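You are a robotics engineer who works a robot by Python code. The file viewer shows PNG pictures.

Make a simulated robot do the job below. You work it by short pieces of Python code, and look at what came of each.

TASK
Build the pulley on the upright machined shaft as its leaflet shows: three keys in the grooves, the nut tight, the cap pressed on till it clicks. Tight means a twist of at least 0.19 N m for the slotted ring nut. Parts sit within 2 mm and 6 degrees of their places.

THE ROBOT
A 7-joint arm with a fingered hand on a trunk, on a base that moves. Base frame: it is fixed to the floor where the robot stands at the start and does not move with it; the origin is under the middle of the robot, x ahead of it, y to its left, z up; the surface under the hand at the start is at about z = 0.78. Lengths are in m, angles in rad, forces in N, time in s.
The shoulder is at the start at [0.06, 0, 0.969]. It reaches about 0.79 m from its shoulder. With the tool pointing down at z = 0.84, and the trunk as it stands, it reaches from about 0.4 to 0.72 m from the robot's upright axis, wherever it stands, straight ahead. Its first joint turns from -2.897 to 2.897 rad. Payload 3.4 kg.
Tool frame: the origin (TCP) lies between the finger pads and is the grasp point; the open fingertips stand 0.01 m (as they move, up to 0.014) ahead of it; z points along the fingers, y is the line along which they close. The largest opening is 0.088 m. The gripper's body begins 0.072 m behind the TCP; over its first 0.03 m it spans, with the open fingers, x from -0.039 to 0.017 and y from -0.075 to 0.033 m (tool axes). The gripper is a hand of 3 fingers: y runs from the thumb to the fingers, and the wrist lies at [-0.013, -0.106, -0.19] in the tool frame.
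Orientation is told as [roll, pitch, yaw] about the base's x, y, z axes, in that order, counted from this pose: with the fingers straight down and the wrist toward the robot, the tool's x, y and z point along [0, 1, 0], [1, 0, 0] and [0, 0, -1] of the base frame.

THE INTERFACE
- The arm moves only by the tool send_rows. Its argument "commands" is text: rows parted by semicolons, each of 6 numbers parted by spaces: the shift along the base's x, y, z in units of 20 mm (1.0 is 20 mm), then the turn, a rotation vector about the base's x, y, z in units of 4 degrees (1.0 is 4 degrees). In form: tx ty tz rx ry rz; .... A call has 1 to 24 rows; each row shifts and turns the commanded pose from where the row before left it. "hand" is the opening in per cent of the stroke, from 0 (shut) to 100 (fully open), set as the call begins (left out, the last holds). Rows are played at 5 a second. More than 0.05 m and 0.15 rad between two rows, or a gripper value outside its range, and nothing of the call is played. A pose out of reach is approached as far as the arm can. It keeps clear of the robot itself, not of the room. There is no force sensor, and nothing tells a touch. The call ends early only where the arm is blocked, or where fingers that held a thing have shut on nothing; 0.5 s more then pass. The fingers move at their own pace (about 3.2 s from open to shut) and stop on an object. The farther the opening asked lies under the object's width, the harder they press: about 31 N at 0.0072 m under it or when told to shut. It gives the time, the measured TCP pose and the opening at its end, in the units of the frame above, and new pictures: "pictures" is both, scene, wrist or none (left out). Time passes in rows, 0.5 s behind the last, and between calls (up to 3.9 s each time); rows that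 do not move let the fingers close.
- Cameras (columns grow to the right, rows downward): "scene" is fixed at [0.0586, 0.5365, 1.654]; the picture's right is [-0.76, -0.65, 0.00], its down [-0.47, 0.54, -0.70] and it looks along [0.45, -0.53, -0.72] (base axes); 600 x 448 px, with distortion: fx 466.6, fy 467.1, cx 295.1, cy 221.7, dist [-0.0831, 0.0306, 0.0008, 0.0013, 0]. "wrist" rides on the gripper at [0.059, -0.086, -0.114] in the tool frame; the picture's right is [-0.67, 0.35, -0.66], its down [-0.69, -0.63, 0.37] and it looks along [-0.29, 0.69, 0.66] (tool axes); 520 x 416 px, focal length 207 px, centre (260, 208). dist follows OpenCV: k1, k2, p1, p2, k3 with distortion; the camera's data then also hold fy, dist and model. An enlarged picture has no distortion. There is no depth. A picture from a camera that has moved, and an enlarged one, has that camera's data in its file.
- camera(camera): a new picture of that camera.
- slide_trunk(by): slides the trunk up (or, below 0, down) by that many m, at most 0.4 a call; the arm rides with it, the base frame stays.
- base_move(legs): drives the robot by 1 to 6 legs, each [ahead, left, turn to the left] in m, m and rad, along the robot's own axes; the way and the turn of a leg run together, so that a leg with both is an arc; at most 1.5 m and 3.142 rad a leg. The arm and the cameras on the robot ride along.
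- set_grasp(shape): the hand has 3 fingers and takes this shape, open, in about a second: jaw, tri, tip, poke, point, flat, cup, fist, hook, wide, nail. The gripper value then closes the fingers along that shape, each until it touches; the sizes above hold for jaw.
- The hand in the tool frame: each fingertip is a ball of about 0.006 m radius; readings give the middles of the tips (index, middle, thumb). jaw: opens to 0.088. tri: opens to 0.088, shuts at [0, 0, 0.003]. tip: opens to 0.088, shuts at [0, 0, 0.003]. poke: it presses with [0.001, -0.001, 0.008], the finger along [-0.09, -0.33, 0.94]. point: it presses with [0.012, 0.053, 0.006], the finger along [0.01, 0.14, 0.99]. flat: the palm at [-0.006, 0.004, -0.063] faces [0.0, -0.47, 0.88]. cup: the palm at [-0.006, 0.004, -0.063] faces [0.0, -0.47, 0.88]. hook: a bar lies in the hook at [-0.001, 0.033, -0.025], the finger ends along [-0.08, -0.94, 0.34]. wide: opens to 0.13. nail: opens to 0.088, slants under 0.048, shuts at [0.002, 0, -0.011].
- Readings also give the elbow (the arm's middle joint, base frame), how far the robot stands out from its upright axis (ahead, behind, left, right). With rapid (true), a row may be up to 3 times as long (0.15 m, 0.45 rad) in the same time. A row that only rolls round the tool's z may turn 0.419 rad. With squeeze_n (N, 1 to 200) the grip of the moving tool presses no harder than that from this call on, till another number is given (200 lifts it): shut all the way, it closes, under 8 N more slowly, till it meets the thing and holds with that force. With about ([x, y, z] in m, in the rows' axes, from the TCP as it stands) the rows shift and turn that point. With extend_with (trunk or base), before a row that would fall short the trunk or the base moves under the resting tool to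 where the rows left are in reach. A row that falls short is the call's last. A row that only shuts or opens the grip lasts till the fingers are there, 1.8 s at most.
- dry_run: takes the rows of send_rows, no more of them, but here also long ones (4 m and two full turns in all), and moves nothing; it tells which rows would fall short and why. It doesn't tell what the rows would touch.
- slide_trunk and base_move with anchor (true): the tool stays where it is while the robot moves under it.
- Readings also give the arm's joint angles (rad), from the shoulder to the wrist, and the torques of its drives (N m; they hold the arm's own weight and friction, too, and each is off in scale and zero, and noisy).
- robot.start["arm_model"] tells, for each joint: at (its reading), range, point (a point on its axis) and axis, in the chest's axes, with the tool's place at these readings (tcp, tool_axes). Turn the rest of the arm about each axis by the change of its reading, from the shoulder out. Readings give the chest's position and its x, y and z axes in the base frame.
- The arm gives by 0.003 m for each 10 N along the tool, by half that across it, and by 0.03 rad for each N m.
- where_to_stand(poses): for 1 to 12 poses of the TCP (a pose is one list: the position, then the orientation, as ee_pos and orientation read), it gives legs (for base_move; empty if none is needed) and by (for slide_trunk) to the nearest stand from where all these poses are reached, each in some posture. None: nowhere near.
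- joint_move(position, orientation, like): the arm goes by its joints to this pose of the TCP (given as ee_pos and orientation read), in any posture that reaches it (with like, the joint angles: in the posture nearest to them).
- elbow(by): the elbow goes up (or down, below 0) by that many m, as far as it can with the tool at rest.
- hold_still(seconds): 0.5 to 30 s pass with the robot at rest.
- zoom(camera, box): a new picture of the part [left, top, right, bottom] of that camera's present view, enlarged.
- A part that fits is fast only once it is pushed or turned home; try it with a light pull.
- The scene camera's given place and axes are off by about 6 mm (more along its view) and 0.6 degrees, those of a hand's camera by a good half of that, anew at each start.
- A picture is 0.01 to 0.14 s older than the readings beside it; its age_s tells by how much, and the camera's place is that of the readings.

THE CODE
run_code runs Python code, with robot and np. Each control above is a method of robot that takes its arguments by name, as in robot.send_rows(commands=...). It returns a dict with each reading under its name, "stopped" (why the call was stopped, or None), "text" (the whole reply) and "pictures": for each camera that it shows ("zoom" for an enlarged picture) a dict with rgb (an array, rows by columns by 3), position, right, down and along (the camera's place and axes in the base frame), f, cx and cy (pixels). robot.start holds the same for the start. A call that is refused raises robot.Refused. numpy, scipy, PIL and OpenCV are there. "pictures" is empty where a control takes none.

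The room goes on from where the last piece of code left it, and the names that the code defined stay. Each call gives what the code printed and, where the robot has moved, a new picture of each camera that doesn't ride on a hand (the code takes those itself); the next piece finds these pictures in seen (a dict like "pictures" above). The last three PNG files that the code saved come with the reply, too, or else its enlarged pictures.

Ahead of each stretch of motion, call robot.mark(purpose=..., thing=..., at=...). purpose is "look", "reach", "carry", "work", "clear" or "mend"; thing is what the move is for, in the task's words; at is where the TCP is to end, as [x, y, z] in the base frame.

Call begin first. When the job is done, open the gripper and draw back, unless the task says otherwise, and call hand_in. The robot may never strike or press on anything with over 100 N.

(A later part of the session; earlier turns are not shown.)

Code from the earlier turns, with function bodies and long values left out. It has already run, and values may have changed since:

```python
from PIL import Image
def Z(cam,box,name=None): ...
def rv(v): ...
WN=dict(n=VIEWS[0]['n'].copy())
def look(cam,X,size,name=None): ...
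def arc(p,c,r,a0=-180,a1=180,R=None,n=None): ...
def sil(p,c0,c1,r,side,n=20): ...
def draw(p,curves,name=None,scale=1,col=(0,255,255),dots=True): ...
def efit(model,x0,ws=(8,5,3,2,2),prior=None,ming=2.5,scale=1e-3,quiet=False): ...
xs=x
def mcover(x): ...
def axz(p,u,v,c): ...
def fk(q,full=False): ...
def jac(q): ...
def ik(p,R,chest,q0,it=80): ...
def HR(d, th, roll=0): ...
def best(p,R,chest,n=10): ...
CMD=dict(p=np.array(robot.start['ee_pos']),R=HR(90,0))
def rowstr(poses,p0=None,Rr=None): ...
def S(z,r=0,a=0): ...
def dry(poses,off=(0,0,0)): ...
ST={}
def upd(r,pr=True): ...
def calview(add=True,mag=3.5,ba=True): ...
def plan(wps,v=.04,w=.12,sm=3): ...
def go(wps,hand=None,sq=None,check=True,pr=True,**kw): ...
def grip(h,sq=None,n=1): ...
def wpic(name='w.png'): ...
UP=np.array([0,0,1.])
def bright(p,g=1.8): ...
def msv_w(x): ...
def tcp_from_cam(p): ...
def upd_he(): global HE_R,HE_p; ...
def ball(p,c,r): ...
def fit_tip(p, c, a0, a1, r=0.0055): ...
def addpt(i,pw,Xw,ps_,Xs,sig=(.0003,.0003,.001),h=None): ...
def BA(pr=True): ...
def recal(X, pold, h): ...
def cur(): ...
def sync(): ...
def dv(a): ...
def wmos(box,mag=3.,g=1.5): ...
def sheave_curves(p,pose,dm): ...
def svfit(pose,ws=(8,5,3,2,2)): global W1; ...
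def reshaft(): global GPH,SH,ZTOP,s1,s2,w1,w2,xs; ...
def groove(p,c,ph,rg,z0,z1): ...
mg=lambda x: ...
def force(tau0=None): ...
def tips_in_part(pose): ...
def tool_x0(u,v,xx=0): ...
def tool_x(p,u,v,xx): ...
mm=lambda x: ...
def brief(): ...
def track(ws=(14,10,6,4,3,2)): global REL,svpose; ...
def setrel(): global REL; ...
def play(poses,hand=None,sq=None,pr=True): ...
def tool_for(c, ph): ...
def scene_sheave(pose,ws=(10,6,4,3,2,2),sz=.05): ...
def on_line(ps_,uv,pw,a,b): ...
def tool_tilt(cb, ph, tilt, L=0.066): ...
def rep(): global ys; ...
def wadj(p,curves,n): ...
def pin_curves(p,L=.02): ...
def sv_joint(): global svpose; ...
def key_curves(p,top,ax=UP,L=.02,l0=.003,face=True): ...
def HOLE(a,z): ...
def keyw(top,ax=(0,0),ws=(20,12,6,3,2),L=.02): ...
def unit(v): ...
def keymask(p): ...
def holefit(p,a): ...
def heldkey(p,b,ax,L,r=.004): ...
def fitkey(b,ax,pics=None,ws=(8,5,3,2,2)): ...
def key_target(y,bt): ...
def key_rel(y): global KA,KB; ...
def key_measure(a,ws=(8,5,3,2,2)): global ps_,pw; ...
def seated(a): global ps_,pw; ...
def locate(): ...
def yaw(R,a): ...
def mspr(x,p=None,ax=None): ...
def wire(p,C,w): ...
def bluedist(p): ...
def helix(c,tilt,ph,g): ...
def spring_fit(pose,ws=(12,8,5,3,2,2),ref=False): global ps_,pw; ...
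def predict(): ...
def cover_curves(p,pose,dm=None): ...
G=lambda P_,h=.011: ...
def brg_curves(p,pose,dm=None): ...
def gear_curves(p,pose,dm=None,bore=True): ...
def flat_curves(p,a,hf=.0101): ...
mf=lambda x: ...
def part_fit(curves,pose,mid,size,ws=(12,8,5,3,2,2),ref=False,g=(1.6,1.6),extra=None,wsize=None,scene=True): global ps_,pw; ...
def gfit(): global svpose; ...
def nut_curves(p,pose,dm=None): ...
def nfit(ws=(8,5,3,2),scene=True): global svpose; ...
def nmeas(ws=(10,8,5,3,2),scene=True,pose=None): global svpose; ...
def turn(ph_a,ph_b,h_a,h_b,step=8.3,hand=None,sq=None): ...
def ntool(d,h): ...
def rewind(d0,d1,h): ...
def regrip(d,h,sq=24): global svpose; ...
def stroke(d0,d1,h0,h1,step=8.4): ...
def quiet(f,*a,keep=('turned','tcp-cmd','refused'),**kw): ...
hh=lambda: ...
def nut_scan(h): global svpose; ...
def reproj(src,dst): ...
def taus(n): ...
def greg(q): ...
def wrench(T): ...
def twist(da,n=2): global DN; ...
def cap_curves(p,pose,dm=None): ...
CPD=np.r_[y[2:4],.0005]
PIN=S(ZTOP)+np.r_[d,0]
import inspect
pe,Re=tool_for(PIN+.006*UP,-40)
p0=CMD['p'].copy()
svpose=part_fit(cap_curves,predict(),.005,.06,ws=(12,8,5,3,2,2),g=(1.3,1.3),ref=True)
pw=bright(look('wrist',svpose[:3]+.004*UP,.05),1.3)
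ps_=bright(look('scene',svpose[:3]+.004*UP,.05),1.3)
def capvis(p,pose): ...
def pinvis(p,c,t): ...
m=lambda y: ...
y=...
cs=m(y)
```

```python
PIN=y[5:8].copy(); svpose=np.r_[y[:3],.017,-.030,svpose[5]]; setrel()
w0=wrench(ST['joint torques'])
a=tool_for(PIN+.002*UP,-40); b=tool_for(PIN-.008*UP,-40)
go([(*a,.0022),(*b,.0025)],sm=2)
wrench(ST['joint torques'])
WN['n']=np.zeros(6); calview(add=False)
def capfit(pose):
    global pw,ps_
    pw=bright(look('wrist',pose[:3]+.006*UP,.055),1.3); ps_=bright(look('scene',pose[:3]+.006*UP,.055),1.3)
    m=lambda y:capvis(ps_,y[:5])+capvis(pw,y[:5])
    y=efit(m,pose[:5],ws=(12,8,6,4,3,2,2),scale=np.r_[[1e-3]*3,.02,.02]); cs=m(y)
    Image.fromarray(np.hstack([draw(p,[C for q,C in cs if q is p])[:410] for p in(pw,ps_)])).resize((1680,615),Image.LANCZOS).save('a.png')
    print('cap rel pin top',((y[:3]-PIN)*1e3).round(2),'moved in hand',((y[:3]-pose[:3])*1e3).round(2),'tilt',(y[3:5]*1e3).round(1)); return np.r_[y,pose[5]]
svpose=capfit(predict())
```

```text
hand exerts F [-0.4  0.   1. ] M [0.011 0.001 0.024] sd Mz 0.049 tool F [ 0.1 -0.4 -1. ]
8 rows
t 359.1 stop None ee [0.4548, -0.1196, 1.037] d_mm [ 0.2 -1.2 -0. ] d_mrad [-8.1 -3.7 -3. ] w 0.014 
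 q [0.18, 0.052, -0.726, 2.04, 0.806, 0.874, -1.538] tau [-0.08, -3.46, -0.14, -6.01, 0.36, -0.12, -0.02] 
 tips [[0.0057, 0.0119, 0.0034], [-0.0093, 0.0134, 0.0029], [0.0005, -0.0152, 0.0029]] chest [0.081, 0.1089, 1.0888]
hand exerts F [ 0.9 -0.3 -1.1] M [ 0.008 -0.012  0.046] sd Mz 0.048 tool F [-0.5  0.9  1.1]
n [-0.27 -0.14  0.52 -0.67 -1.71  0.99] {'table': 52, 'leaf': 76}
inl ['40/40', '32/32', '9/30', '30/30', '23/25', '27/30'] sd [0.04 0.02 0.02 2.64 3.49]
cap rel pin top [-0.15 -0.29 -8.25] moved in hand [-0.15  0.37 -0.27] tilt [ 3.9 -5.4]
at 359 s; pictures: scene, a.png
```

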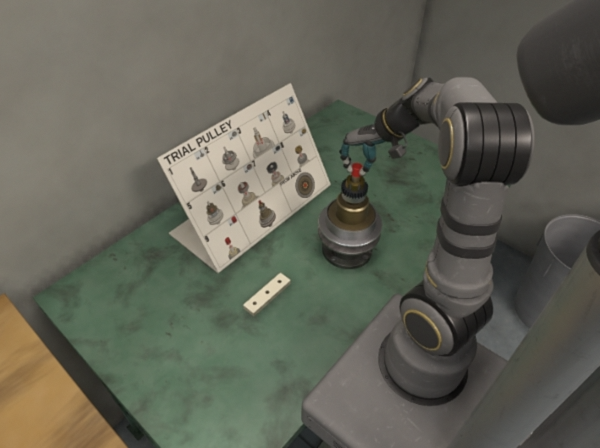

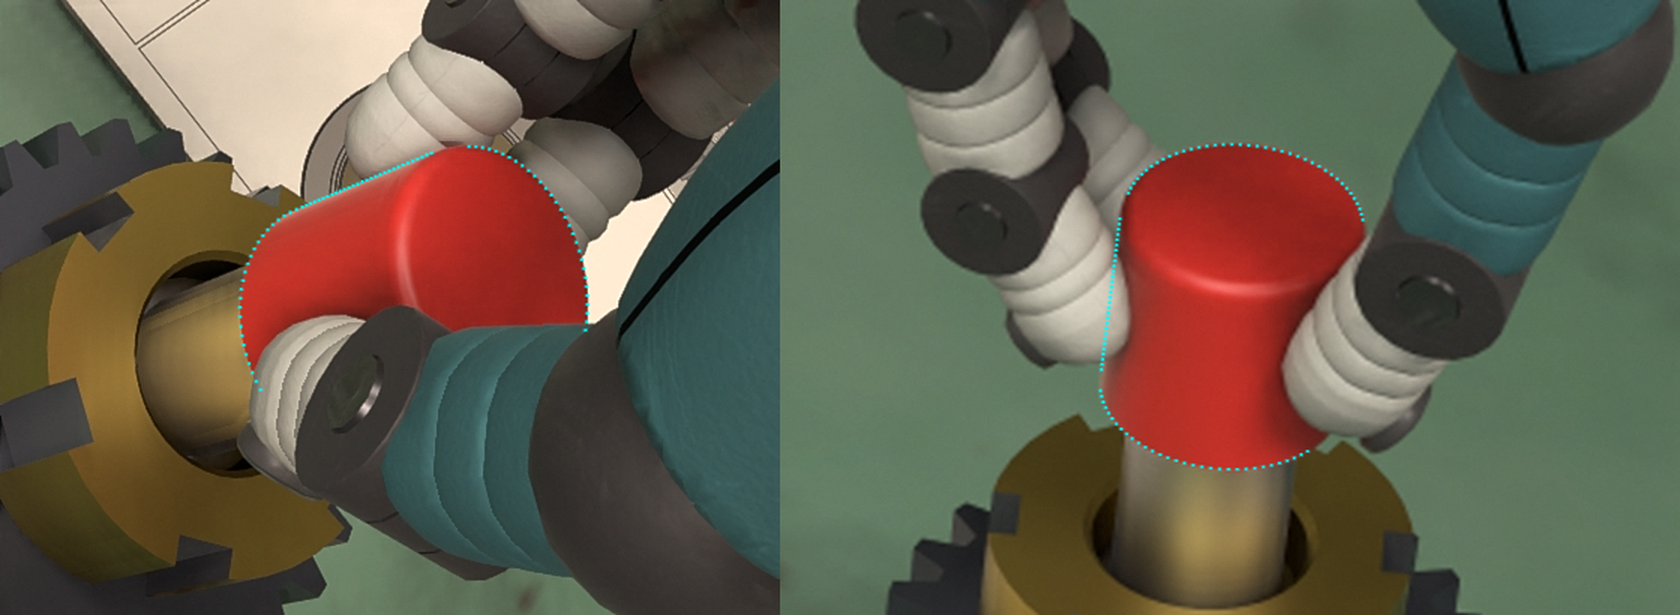

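```python
setrel()
pe=CMD['p']+[0,0,-.012]
robot.mark(purpose='work',thing='cap',at=[float(x) for x in pe])
go([(pe,CMD['R'],.002)],hand=0,sq=31,sm=2)
wrench(ST['joint torques'])
WN['n']=np.zeros(6); calview(add=False)
svpose=capfit(predict()); print(tips_in_part(svpose))
```

```text
7 rows
t 361.1 stop None ee [0.4535, -0.1183, 1.0266] d_mm [-1.1  0.1  1.6] d_mrad [-7.7 -5.7 -3. ] w 0.0117 
 q [0.185, 0.066, -0.724, 2.063, 0.84, 0.857, -1.578] tau [0.47, -2.89, -0.8, -4.32, -0.3, -0.47, -0.01] 
 tips [[0.0053, 0.0096, 0.0034], [-0.0082, 0.0131, 0.003], [0.0013, -0.0131, 0.0021]] chest [0.0807, 0.1094, 1.0889]
hand exerts F [-0.6 -1.5 -5.3] M [-0.027  0.01  -0.065] sd Mz 0.048 tool F [-1.4 -0.9  5.3]
n [-0.   -0.49  0.43  2.3  -2.11 -0.45] {'table': 48, 'leaf': 77}
inl ['1/40', '16/32', '7/30', '1/30', '11/25', '22/30'] sd [0.07 0.05 0.05 3.89 6.57]
cap rel pin top [ -1.79   0.35 -18.7 ] moved in hand [-0.89 -0.96 -0.62] tilt [38.1 69.6]
[(np.float64(13.8), 90, np.float64(11.3)), (np.float64(14.7), 32, np.float64(12.7)), (np.float64(13.1), 208, np.float64(11.2))]
at 361 s; pictures: scene, a.png
```

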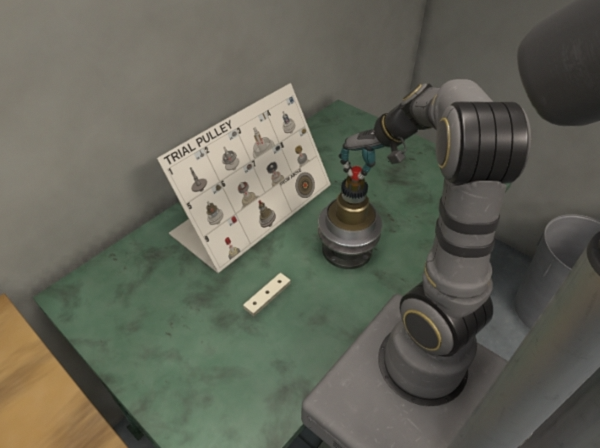

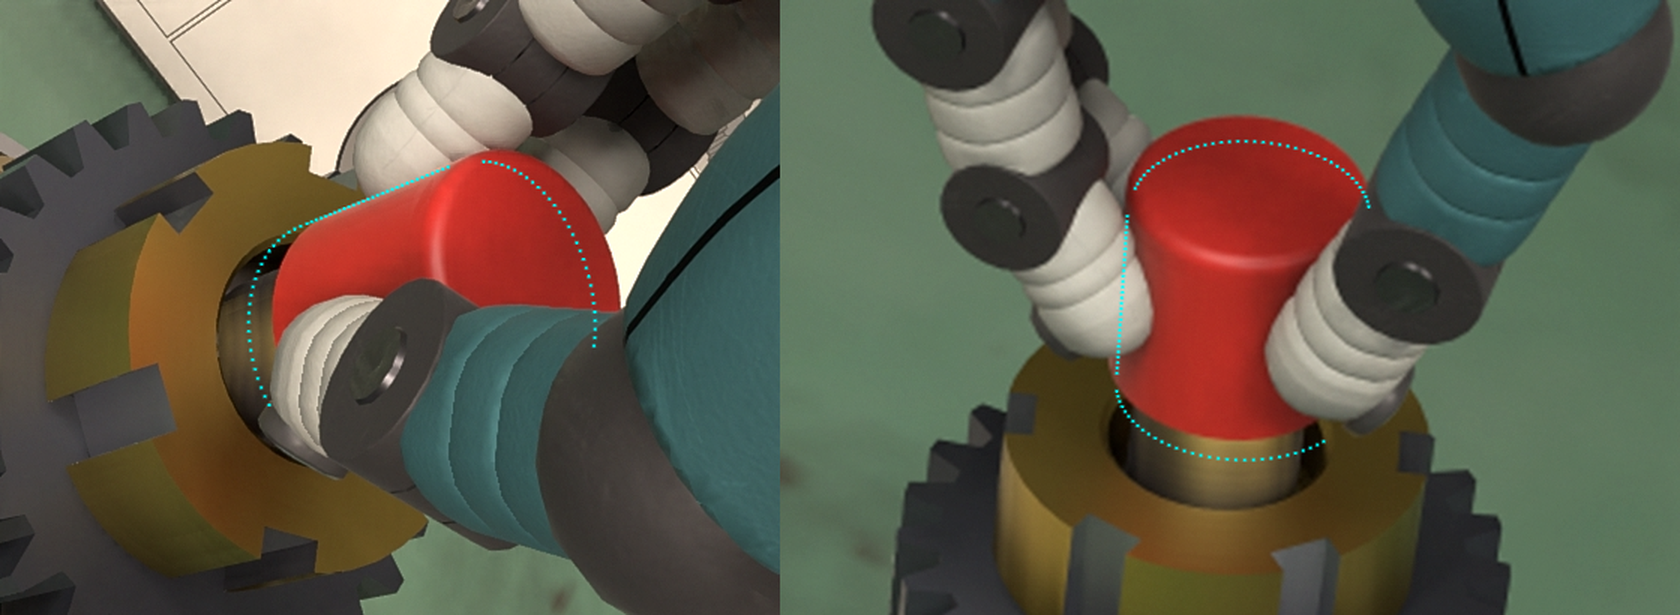

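```python
svpose=capfit(np.r_[PIN-.015*UP,0,0,svpose[5]]); print(tips_in_part(svpose))
a_=Image.open('a.png').copy()
# leaflet panels
p=Z('scene',[215,185,295,265]); Image.fromarray(p['rgb']).resize((p['rgb'].shape[1]*2,p['rgb'].shape[0]*2),Image.LANCZOS).save('b.png')
```

```text
inl ['39/40', '29/32', '8/30', '2/30', '20/25', '23/30'] sd [0.06 0.03 0.03 2.77 4.43]
cap rel pin top [  0.15  -0.42 -16.93] moved in hand [ 0.15 -0.42 -1.93] tilt [ 4.6 -9.8]
[(np.float64(13.4), 94, np.float64(9.1)), (np.float64(13.7), 32, np.float64(9.7)), (np.float64(14.2), 207, np.float64(10.5))]
at 361 s; pictures: a.png, b.png
```

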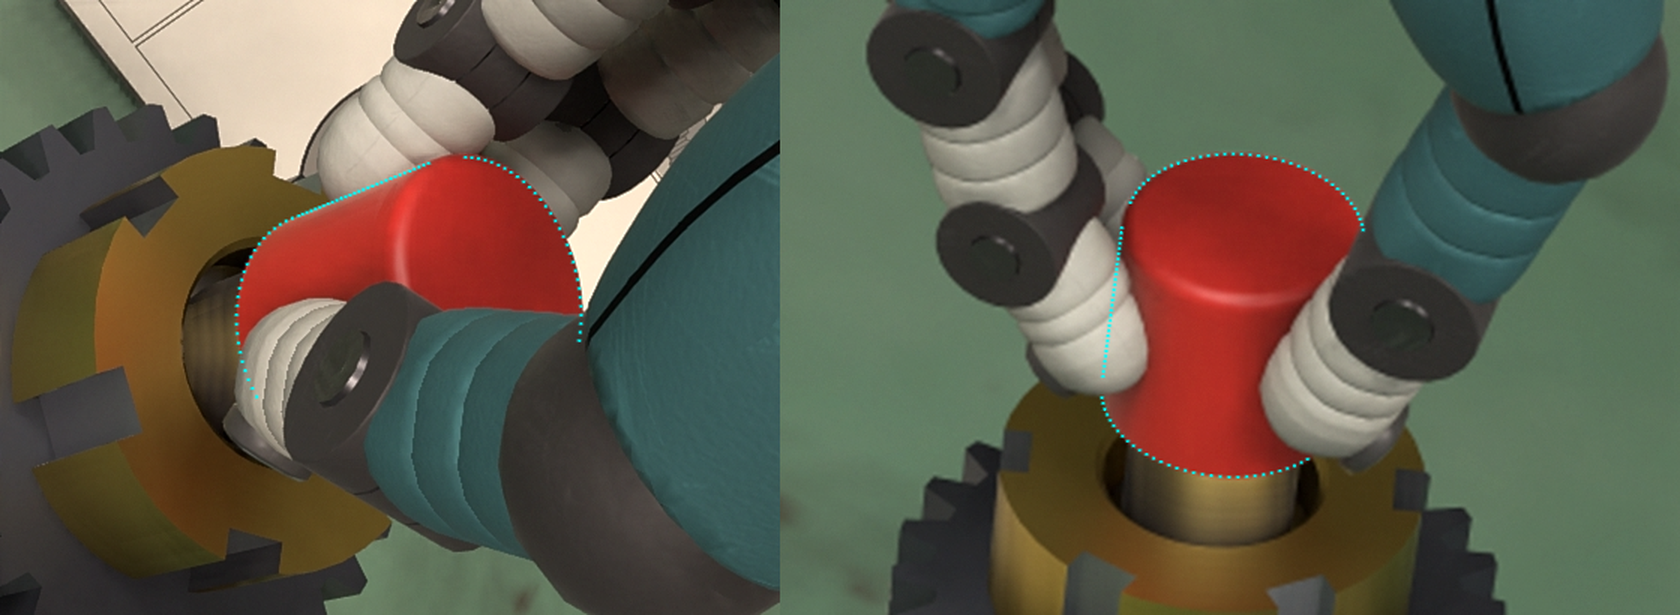

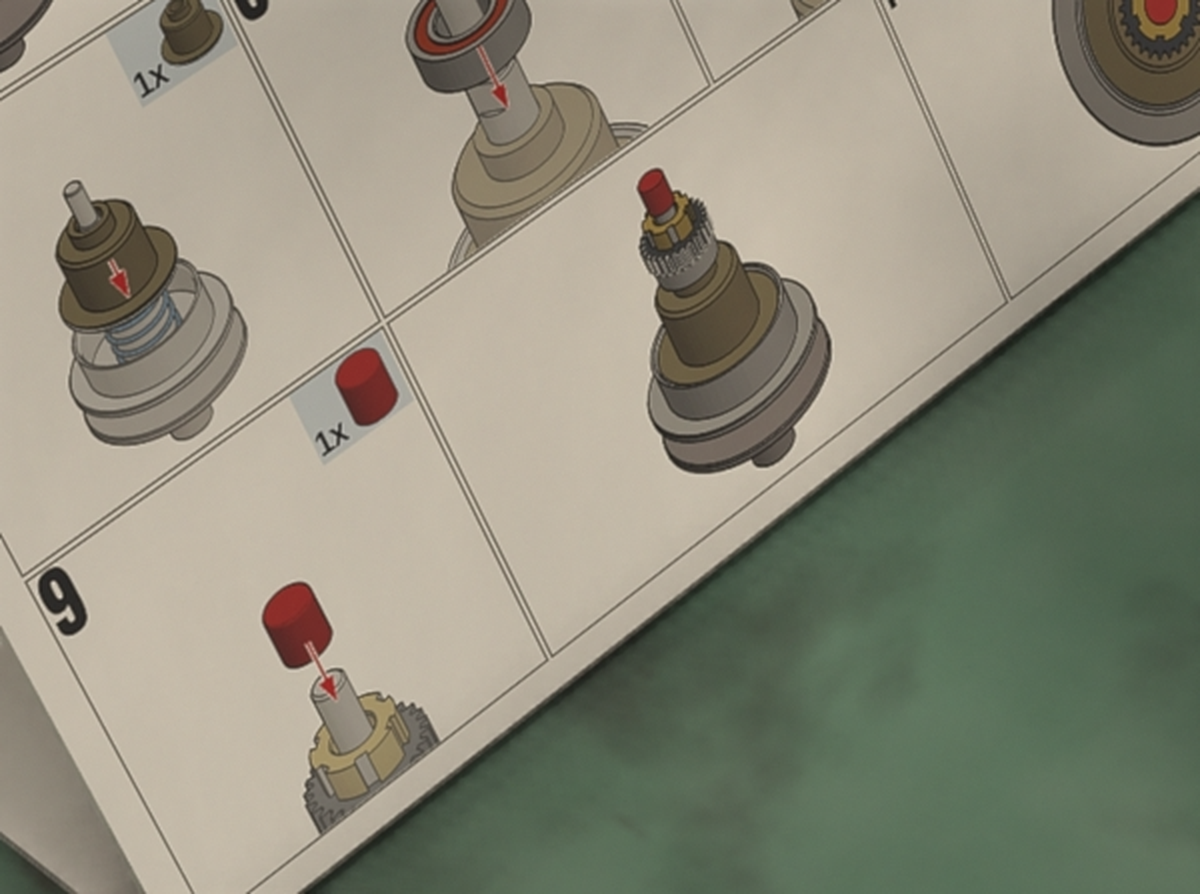

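```python
def capz():
    # scene-only height measure with a fixed box, x/y held
    p=bright(look('scene',PIN-.011*UP,.055),1.3); out=[]
    for z0 in(-.016,-.018,-.020):
        m=lambda y:capvis(p,np.r_[svpose[0]+y[1]*.76,svpose[1]+y[1]*.65,PIN[2]+y[0],0,0])[:2]
        y=efit(m,[z0,0],ws=(10,6,4,3,2,2),quiet=True); out.append((y*1e3).round(2))
    print('cap z',out); return p
c0=capz()
pe=CMD['p']+[0,0,-.005]
go([(pe,CMD['R'],.0013)],sm=1)
wrench(ST['joint torques'])
c1=capz()
WN['n']=np.zeros(6); calview(add=False)
svpose=capfit(np.r_[svpose[:2],svpose[2]-.0005,0,0,svpose[5]]); print(tips_in_part(svpose))
```

```text
cap z [array([-17.01,  -0.14]), array([-17.  ,  -0.15]), array([-19.41,   0.41])]
4 rows
t 362.2 stop None ee [0.4535, -0.1173, 1.0256] d_mm [-1.1  1.1  5.6] d_mrad [-6.4 -7.5 -3. ] w 0.0117 
 q [0.187, 0.073, -0.723, 2.065, 0.853, 0.855, -1.592] tau [1.39, -0.63, -1.42, -2.67, -0.82, -1.05, -0.24] 
 tips [[0.0053, 0.0096, 0.0034], [-0.0083, 0.0144, 0.0026], [0.0013, -0.0131, 0.0021]] chest [0.079, 0.1111, 1.0878]
hand exerts F [  0.1  -4.3 -11.4] M [-0.008 -0.02   0.048] sd Mz 0.048 tool F [-4.2 -0.7 11.4]
cap z [array([-18.24,   0.08]), array([-18.24,   0.08]), array([-18.24,   0.07])]
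n [ 0.28 -0.7  -0.27 -0.56  0.24  0.08] {'table': 45, 'leaf': 77}
inl ['37/40', '27/32', '5/30', '22/30', '16/25', '12/30'] sd [0.06 0.03 0.03 3.21 4.51]
cap rel pin top [  0.2   -0.18 -18.12] moved in hand [ 0.05  0.24 -0.69] tilt [ 7.2 -5.9]
[(np.float64(13.6), 95, np.float64(8.4)), (np.float64(14.9), 34, np.float64(9.5)), (np.float64(14.3), 206, np.float64(9.7))]
at 362 s; pictures: scene, a.png
```

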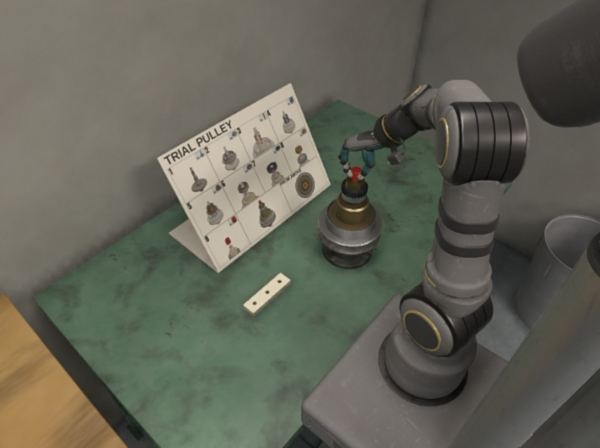

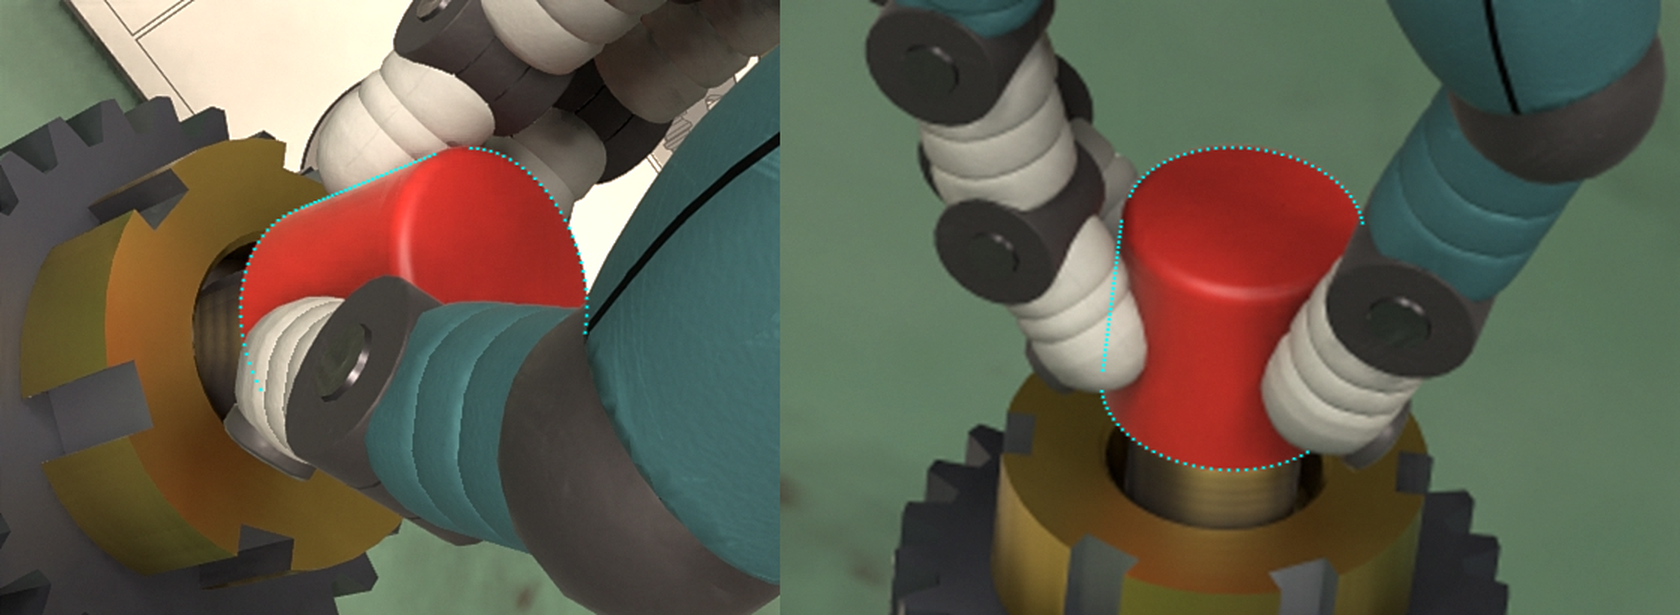

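```python
pe=CMD['p']+[0,.0015,-.004]
go([(pe,CMD['R'],.0015)],sm=1)
wrench(ST['joint torques'])
c1=capz()
WN['n']=np.zeros(6); calview(add=False)
svpose=capfit(np.r_[svpose[:2],svpose[2]-.0003,0,0,svpose[5]]); print(tips_in_part(svpose))
```

```text
3 rows
t 363.1 stop None ee [0.4543, -0.1166, 1.0236] d_mm [-0.3  0.3  7.6] d_mrad [ -5.6 -12.4  -8. ] w 0.0122 
 q [0.187, 0.073, -0.721, 2.07, 0.857, 0.848, -1.595] tau [0.8, 0.27, -0.98, -0.09, -1.18, -0.89, -0.23] 
 tips [[0.005, 0.009, 0.0027], [-0.0095, 0.0139, 0.0029], [0.0013, -0.0131, 0.0021]] chest [0.0785, 0.1111, 1.0878]
hand exerts F [  0.1  -3.  -16.2] M [-0.03  -0.022  0.025] sd Mz 0.048 tool F [-2.9 -0.5 16.2]
cap z [array([-18.08,  -0.05]), array([-18.08,  -0.06]), array([-18.09,  -0.07])]
n [ 0.94  0.56  0.26  0.44 -0.67  1.02] {'table': 45, 'leaf': 77}
inl ['39/40', '29/32', '8/30', '26/30', '20/25', '11/30'] sd [0.06 0.03 0.03 3.09 4.36]
cap rel pin top [  0.11  -0.09 -17.95] moved in hand [-0.09  0.09  0.47] tilt [-0.1 -4.9]
[(np.float64(13.2), 96, np.float64(8.1)), (np.float64(14.8), 30, np.float64(8.2)), (np.float64(14.3), 205, np.float64(8.6))]
at 363 s; pictures: scene, a.png
```

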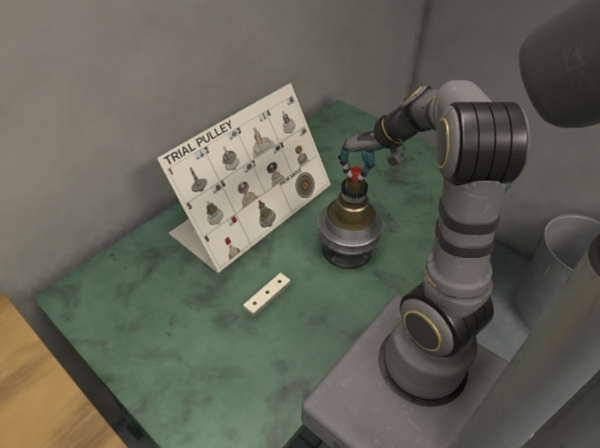

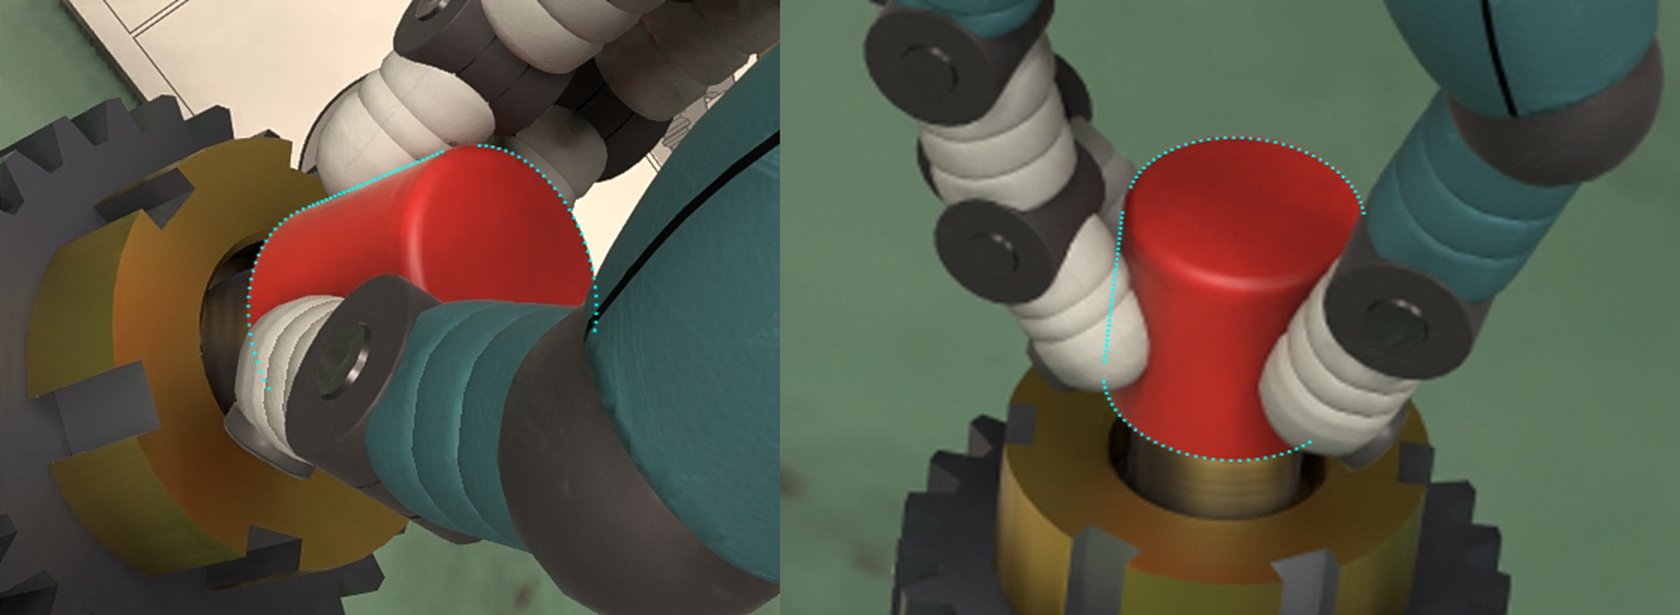

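```python
pe=CMD['p']+[0,-.0012,-.0065]
robot.mark(purpose='work',thing='cap',at=[float(x) for x in pe+.004*UP])
go([(pe,CMD['R'],.0022)],sm=1)
wrench(ST['joint torques'])
c1=capz()
WN['n']=np.zeros(6); calview(add=False)
svpose=capfit(np.r_[svpose[:3],0,0,svpose[5]]); print(tips_in_part(svpose))
```

```text
4 rows
t 364.6 stop None ee [0.4563, -0.1148, 1.0174] d_mm [1.7 3.3 7.9] d_mrad [ -8.7 -11.9  -0. ] w 0.0077 
 q [0.194, 0.094, -0.716, 2.08, 0.897, 0.838, -1.637] tau [3.47, -0.48, -3.86, -2.71, -1.57, -1.67, -0.26] 
 tips [[0.0048, 0.0032, 0.0012], [-0.0098, 0.0101, 0.0026], [0.01, 0.0021, -0.0032]] chest [0.0796, 0.1106, 1.0882]
hand exerts F [ -5.1  -7.4 -11. ] M [-0.015 -0.006 -0.071] sd Mz 0.048 tool F [-6.4 -6.4 11. ]
cap z [array([-17.29,  -1.42]), array([-17.29,  -1.42]), array([-19.59,   0.04])]
n [ 0.86 -0.41 -0.02  0.04 -0.93 -0.99] {'table': 48, 'leaf': 77}
inl ['4/40', '9/32', '15/30', '7/30', '5/25', '13/30'] sd [0.07 0.06 0.04 4.93 6.41]
cap rel pin top [  0.31  -1.61 -18.37] moved in hand [ 0.19 -1.53 -0.42] tilt [-47.4  95.3]
[(np.float64(13.5), 111, np.float64(2.2)), (np.float64(13.8), 39, np.float64(1.4)), (np.float64(17.7), 124, np.float64(6.5))]
at 365 s; pictures: scene, a.png
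```

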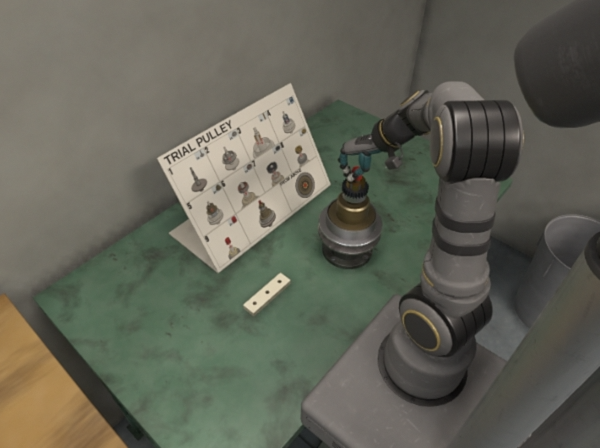

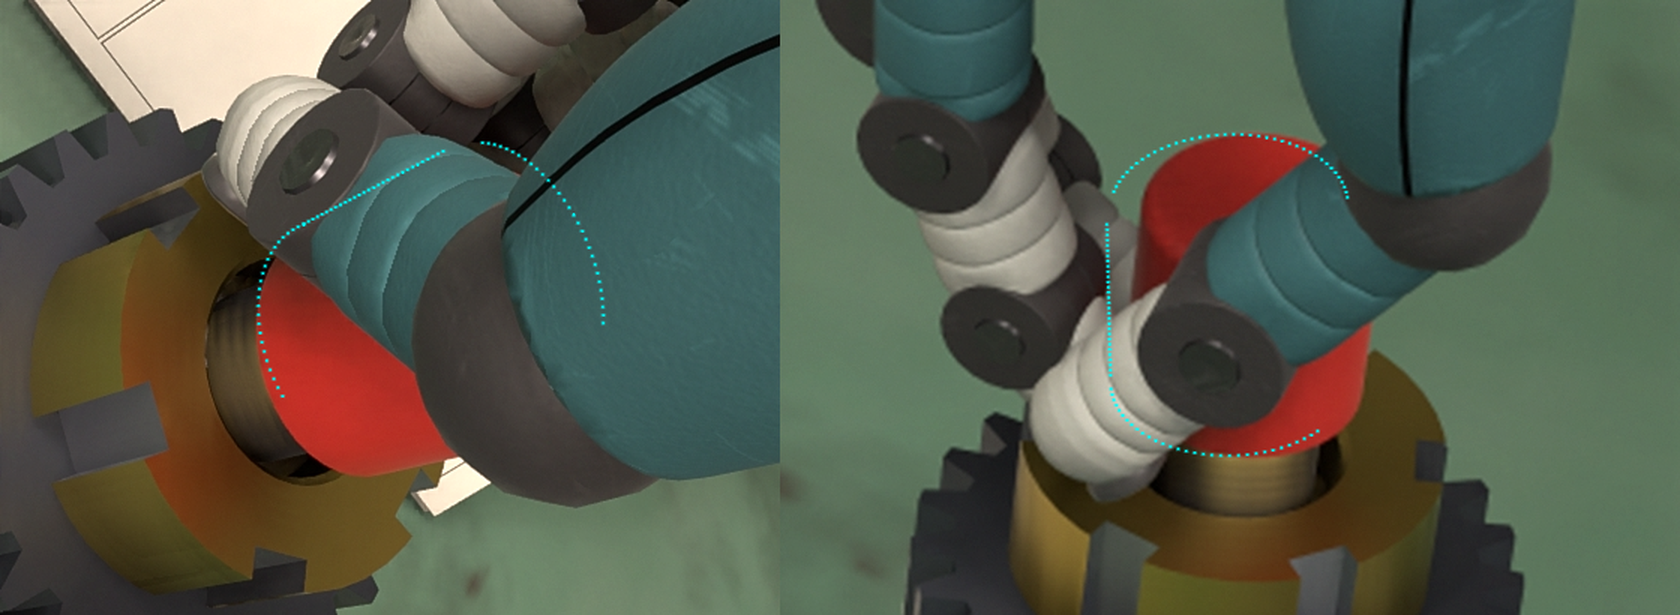

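```python
p0=CMD['p'].copy(); print(p0)
pe=np.array([p0[0],p0[1]+.001,1.0265])
assert pe[2]>p0[2]
robot.mark(purpose='mend',thing='cap',at=[float(x) for x in pe])
R_=CMD['R']
rows=[p0+[0,.0015,.005],p0+[0,.003,.009],p0+[0,.003,.0095],p0+[0,.003,.010],p0+[0,.003,.011],p0+[0,.0025,.013],p0+[0,.002,.015],pe]
play([(p,R_) for p in rows],hand=42,sq=10)
wrench(ST['joint torques'])
locate()
svpose=capfit(np.r_[PIN-.018*UP,0,0,svpose[5]]); print(tips_in_part(svpose)); c1=capz()
```

```text
[ 0.4546 -0.1181  1.0095]
t 366.9 stop None ee [0.4541, -0.1167, 1.0272] d_mm [-0.5  0.4  0.7] d_mrad [-2.7  0.3 -2.9] w 0.0389 
 q [0.185, 0.066, -0.719, 2.061, 0.833, 0.859, -1.567] tau [-0.52, -4.0, -0.09, -6.55, 0.31, -0.04, 0.05] 
 tips [[0.0046, 0.0246, 0.0023], [-0.0087, 0.0245, 0.0019], [0.0002, -0.0265, 0.0019]] chest [0.0796, 0.1098, 1.0876]
hand exerts F [ 0.6  0.2 -0.4] M [-0.017  0.025 -0.   ] sd Mz 0.047 tool F [0.1 0.6 0.4]
n [-1.16 -1.07  0.09 -0.6   0.06 -1.52] {'table': 49, 'leaf': 76}
sync [-0.83  0.38  0.35] [-2.  -1.  -3.9]
inl ['40/40', '29/32', '20/30', '25/30', '25/25', '30/30'] sd [0.04 0.02 0.02 2.4  3.5 ]
cap rel pin top [ -0.01  -0.43 -18.02] moved in hand [-0.01 -0.43 -0.02] tilt [ -5.6 -12.2]
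[(np.float64(26.5), 70, np.float64(10.9)), (np.float64(25.1), 40, np.float64(11.3)), (np.float64(26.7), 219, np.float64(11.7))]
cap z [array([-18.15,  -0.09]), array([-18.14,  -0.11]), array([-18.16,  -0.09])]
at 367 s; pictures: scene, a.png
```

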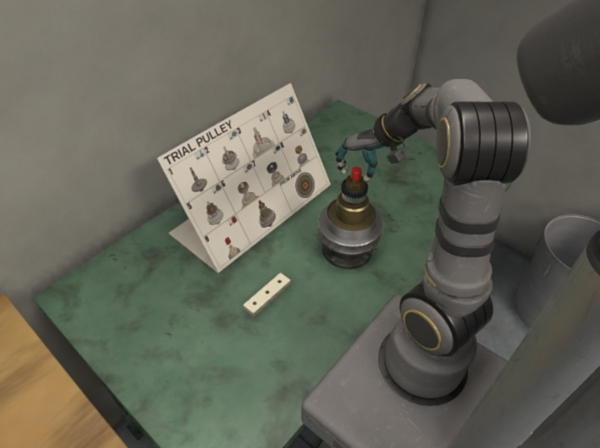

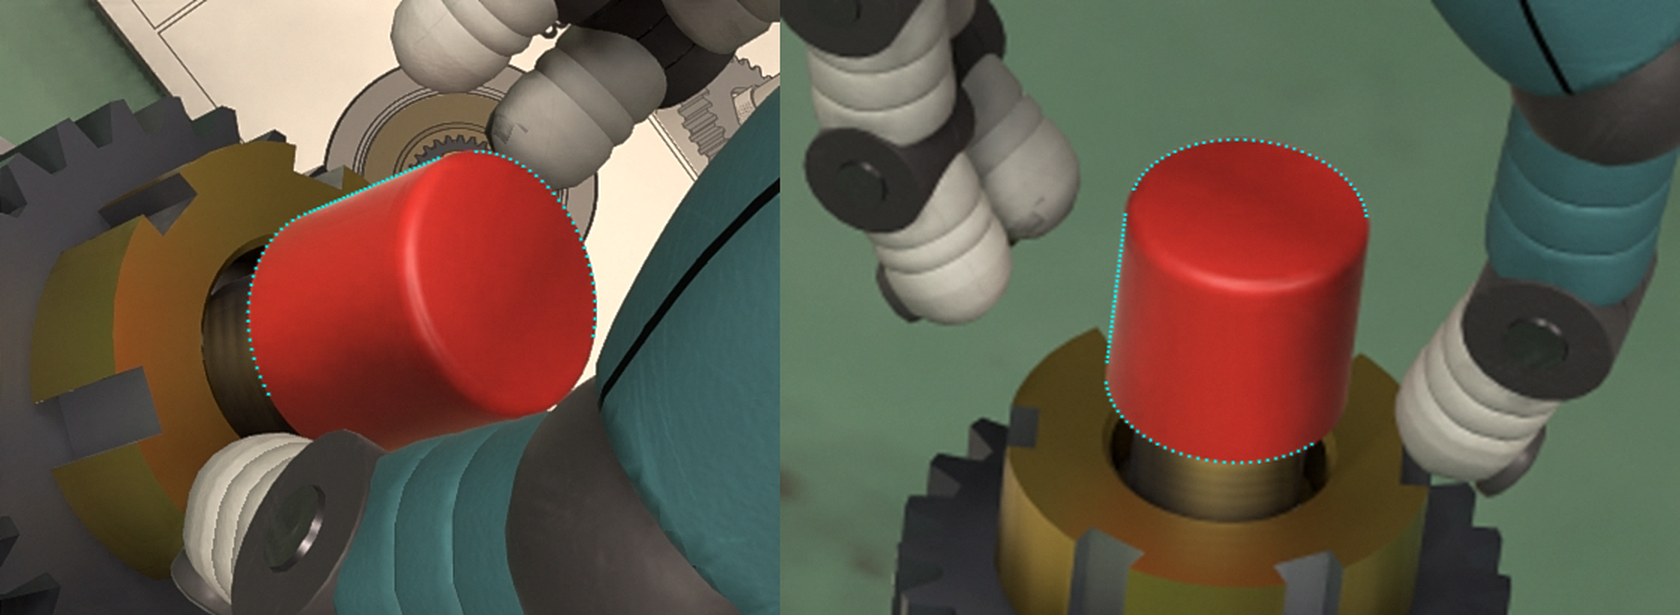

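```python
R_=CMD['R']; pg=svpose[:3]-R_@np.array([-.001,-.0008,0]); pg[2]=CMD['p'][2]; print((pg-CMD['p'])*1e3)
robot.mark(purpose='work',thing='cap',at=[float(x) for x in pg+.003*UP])
play([((CMD['p']+pg)/2,R_),(pg,R_),(pg,R_),(pg,R_),(pg,R_),(pg,R_),(pg,R_)],hand=0,sq=5)
wA=wrench(ST['joint torques']); c1=capz()
WN['n']=np.zeros(6); calview(add=False)
svpose=capfit(np.r_[svpose[:3],0,0,svpose[5]]); print(tips_in_part(svpose))
```

```text
[ 1.3049 -3.5581  0.    ]
t 369.0 stop None ee [0.455, -0.1207, 1.028] d_mm [-0.1 -0.4  1.2] d_mrad [-0.6  1.3  2. ] w 0.0168 
 q [0.192, 0.082, -0.721, 2.046, 0.843, 0.871, -1.578] tau [-0.14, -3.93, -0.29, -6.19, 0.28, -0.02, 0.06] 
 tips [[0.0051, 0.0125, 0.0034], [-0.0091, 0.0113, 0.0041], [0.0006, -0.0168, 0.0017]] chest [0.0796, 0.1097, 1.0876]
hand exerts F [ 0.   0.2 -0.5] M [-0.007  0.009 -0.026] sd Mz 0.047 tool F [0.2 0.  0.5]
cap z [array([-18.15,  -0.08]), array([-18.15,  -0.08]), array([-18.15,  -0.07])]
n [-0.98  0.53  0.43 -0.97 -0.1  -0.33] {'table': 50, 'leaf': 76}
inl ['40/40', '28/32', '14/30', '29/30', '25/25', '25/30'] sd [0.04 0.03 0.02 2.73 3.52]
cap rel pin top [ -0.01  -0.42 -18.06] moved in hand [-0.01  0.01 -0.03] tilt [-0.9 -9.8]
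[(np.float64(14.7), 73, np.float64(10.0)), (np.float64(14.8), 16, np.float64(9.4)), (np.float64(15.9), -135, np.float64(11.9))]
at 369 s; pictures: scene, a.png
```

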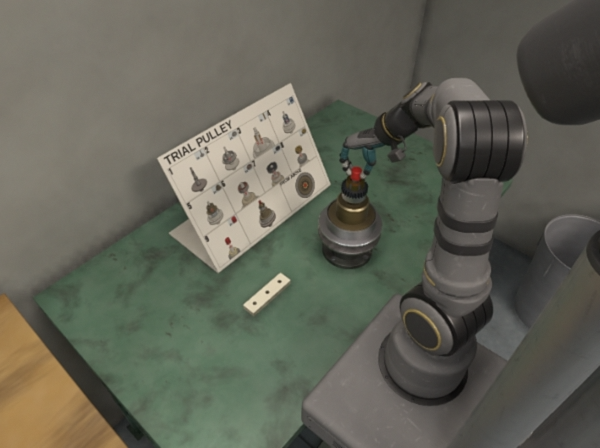

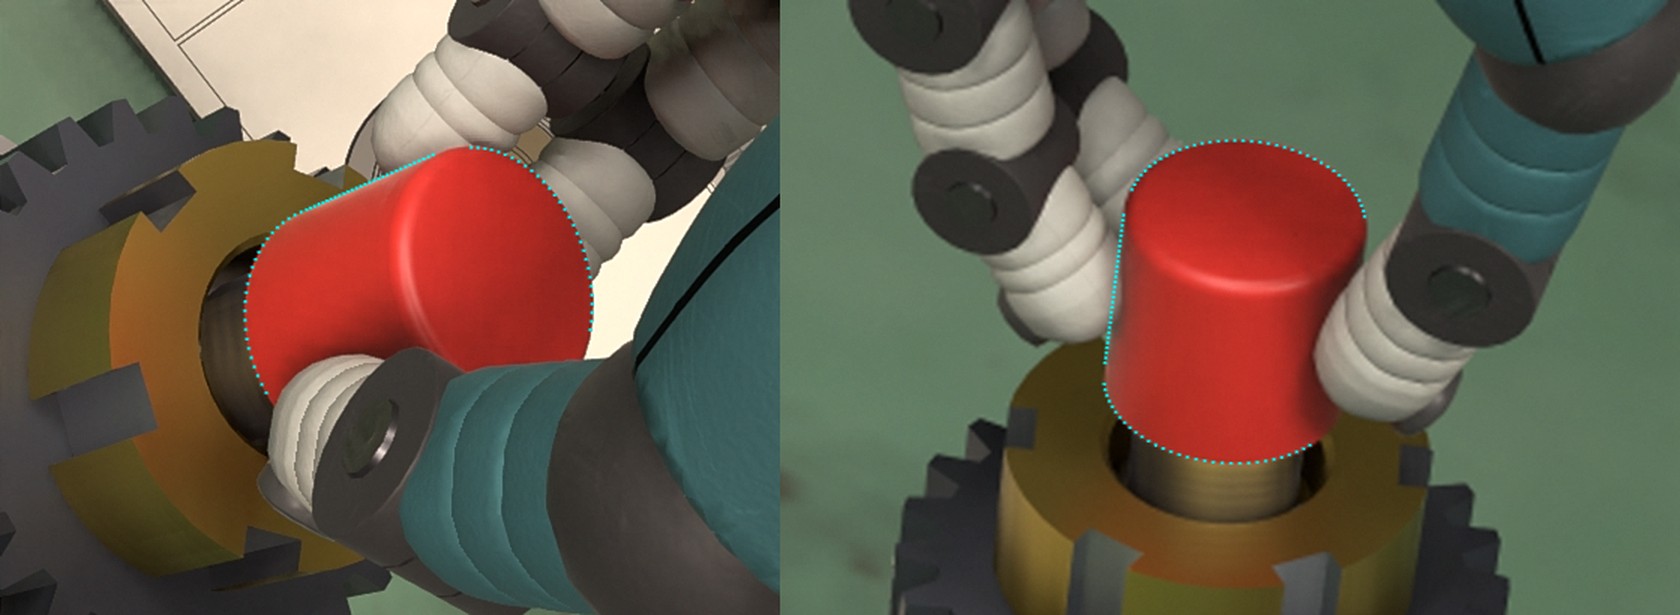

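```python
p0=CMD['p'].copy()
play([(p0+k*.001*UP,R_) for k in(1,2,3)])
wB=wrench(ST['joint torques']); c1=capz()
WN['n']=np.zeros(6); calview(add=False)
svpose=capfit(np.r_[svpose[:3],0,0,svpose[5]]); print(tips_in_part(svpose))
```

```text
t 369.8 stop None ee [0.4549, -0.1218, 1.027] d_mm [-0.2 -1.5 -2.8] d_mrad [-0.6  1.3  2. ] w 0.0169 
 q [0.194, 0.084, -0.723, 2.042, 0.841, 0.874, -1.574] tau [-0.04, -5.22, -0.65, -7.86, 0.44, -0.04, 0.09] 
 tips [[0.0051, 0.0125, 0.0034], [-0.0091, 0.0113, 0.0041], [0.0006, -0.0168, 0.0017]] chest [0.0797, 0.1098, 1.0876]
hand exerts F [-0.8 -0.2  3.4] M [-0.015  0.03  -0.033] sd Mz 0.047 tool F [-0.1 -0.8 -3.4]
cap z [array([-18.13,  -0.08]), array([-18.13,  -0.08]), array([-18.13,  -0.08])]
n [-0.49 -0.16 -0.15 -0.52  0.55  1.96] {'table': 46, 'leaf': 77}
inl ['40/40', '28/32', '10/30', '29/30', '25/25', '25/30'] sd [0.04 0.03 0.03 2.78 3.71]
cap rel pin top [ -0.14  -0.25 -17.91] moved in hand [-0.12  0.17  0.15] tilt [ 0.7 -7.7]
[(np.float64(14.6), 72, np.float64(10.4)), (np.float64(15.1), 15, np.float64(9.8)), (np.float64(15.8), -134, np.float64(12.2))]
at 370 s; pictures: scene, a.png
```

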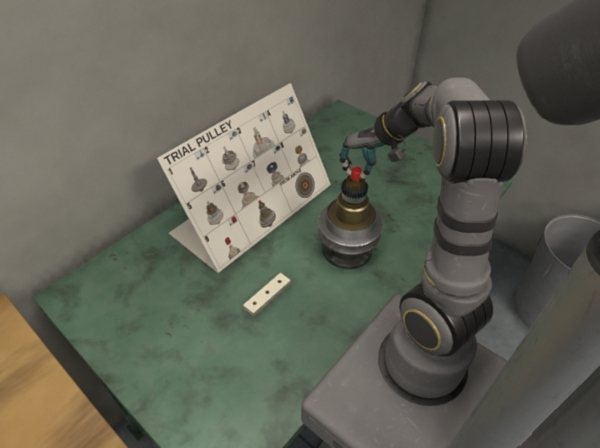

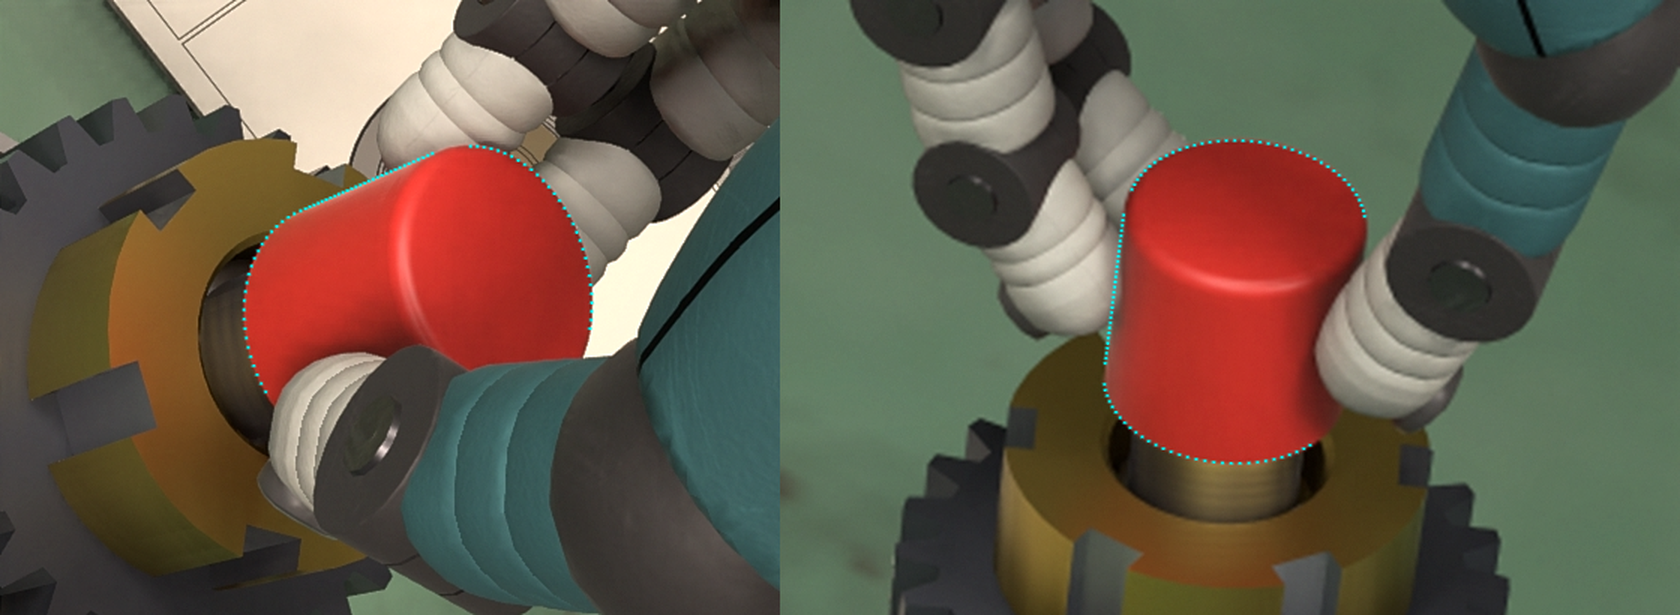

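```python
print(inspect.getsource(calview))
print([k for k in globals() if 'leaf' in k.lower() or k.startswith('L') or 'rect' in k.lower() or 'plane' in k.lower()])
p=Z('scene',[248,198,290,230]); Image.fromarray(bright(p,1.4)['rgb']).resize((1200,896),Image.LANCZOS).save('a.png')
```

```text
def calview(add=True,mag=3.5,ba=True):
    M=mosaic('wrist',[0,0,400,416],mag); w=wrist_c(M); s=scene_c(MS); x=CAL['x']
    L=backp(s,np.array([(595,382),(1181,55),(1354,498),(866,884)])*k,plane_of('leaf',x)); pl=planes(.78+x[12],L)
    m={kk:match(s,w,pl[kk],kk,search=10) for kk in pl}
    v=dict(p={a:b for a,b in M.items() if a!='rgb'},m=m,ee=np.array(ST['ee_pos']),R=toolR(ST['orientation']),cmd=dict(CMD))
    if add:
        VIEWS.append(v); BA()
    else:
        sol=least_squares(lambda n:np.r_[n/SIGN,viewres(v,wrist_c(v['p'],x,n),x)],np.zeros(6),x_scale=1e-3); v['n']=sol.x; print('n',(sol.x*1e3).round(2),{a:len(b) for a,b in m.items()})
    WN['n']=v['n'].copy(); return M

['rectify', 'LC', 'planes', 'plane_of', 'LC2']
at 370 s; pictures: a.png
```

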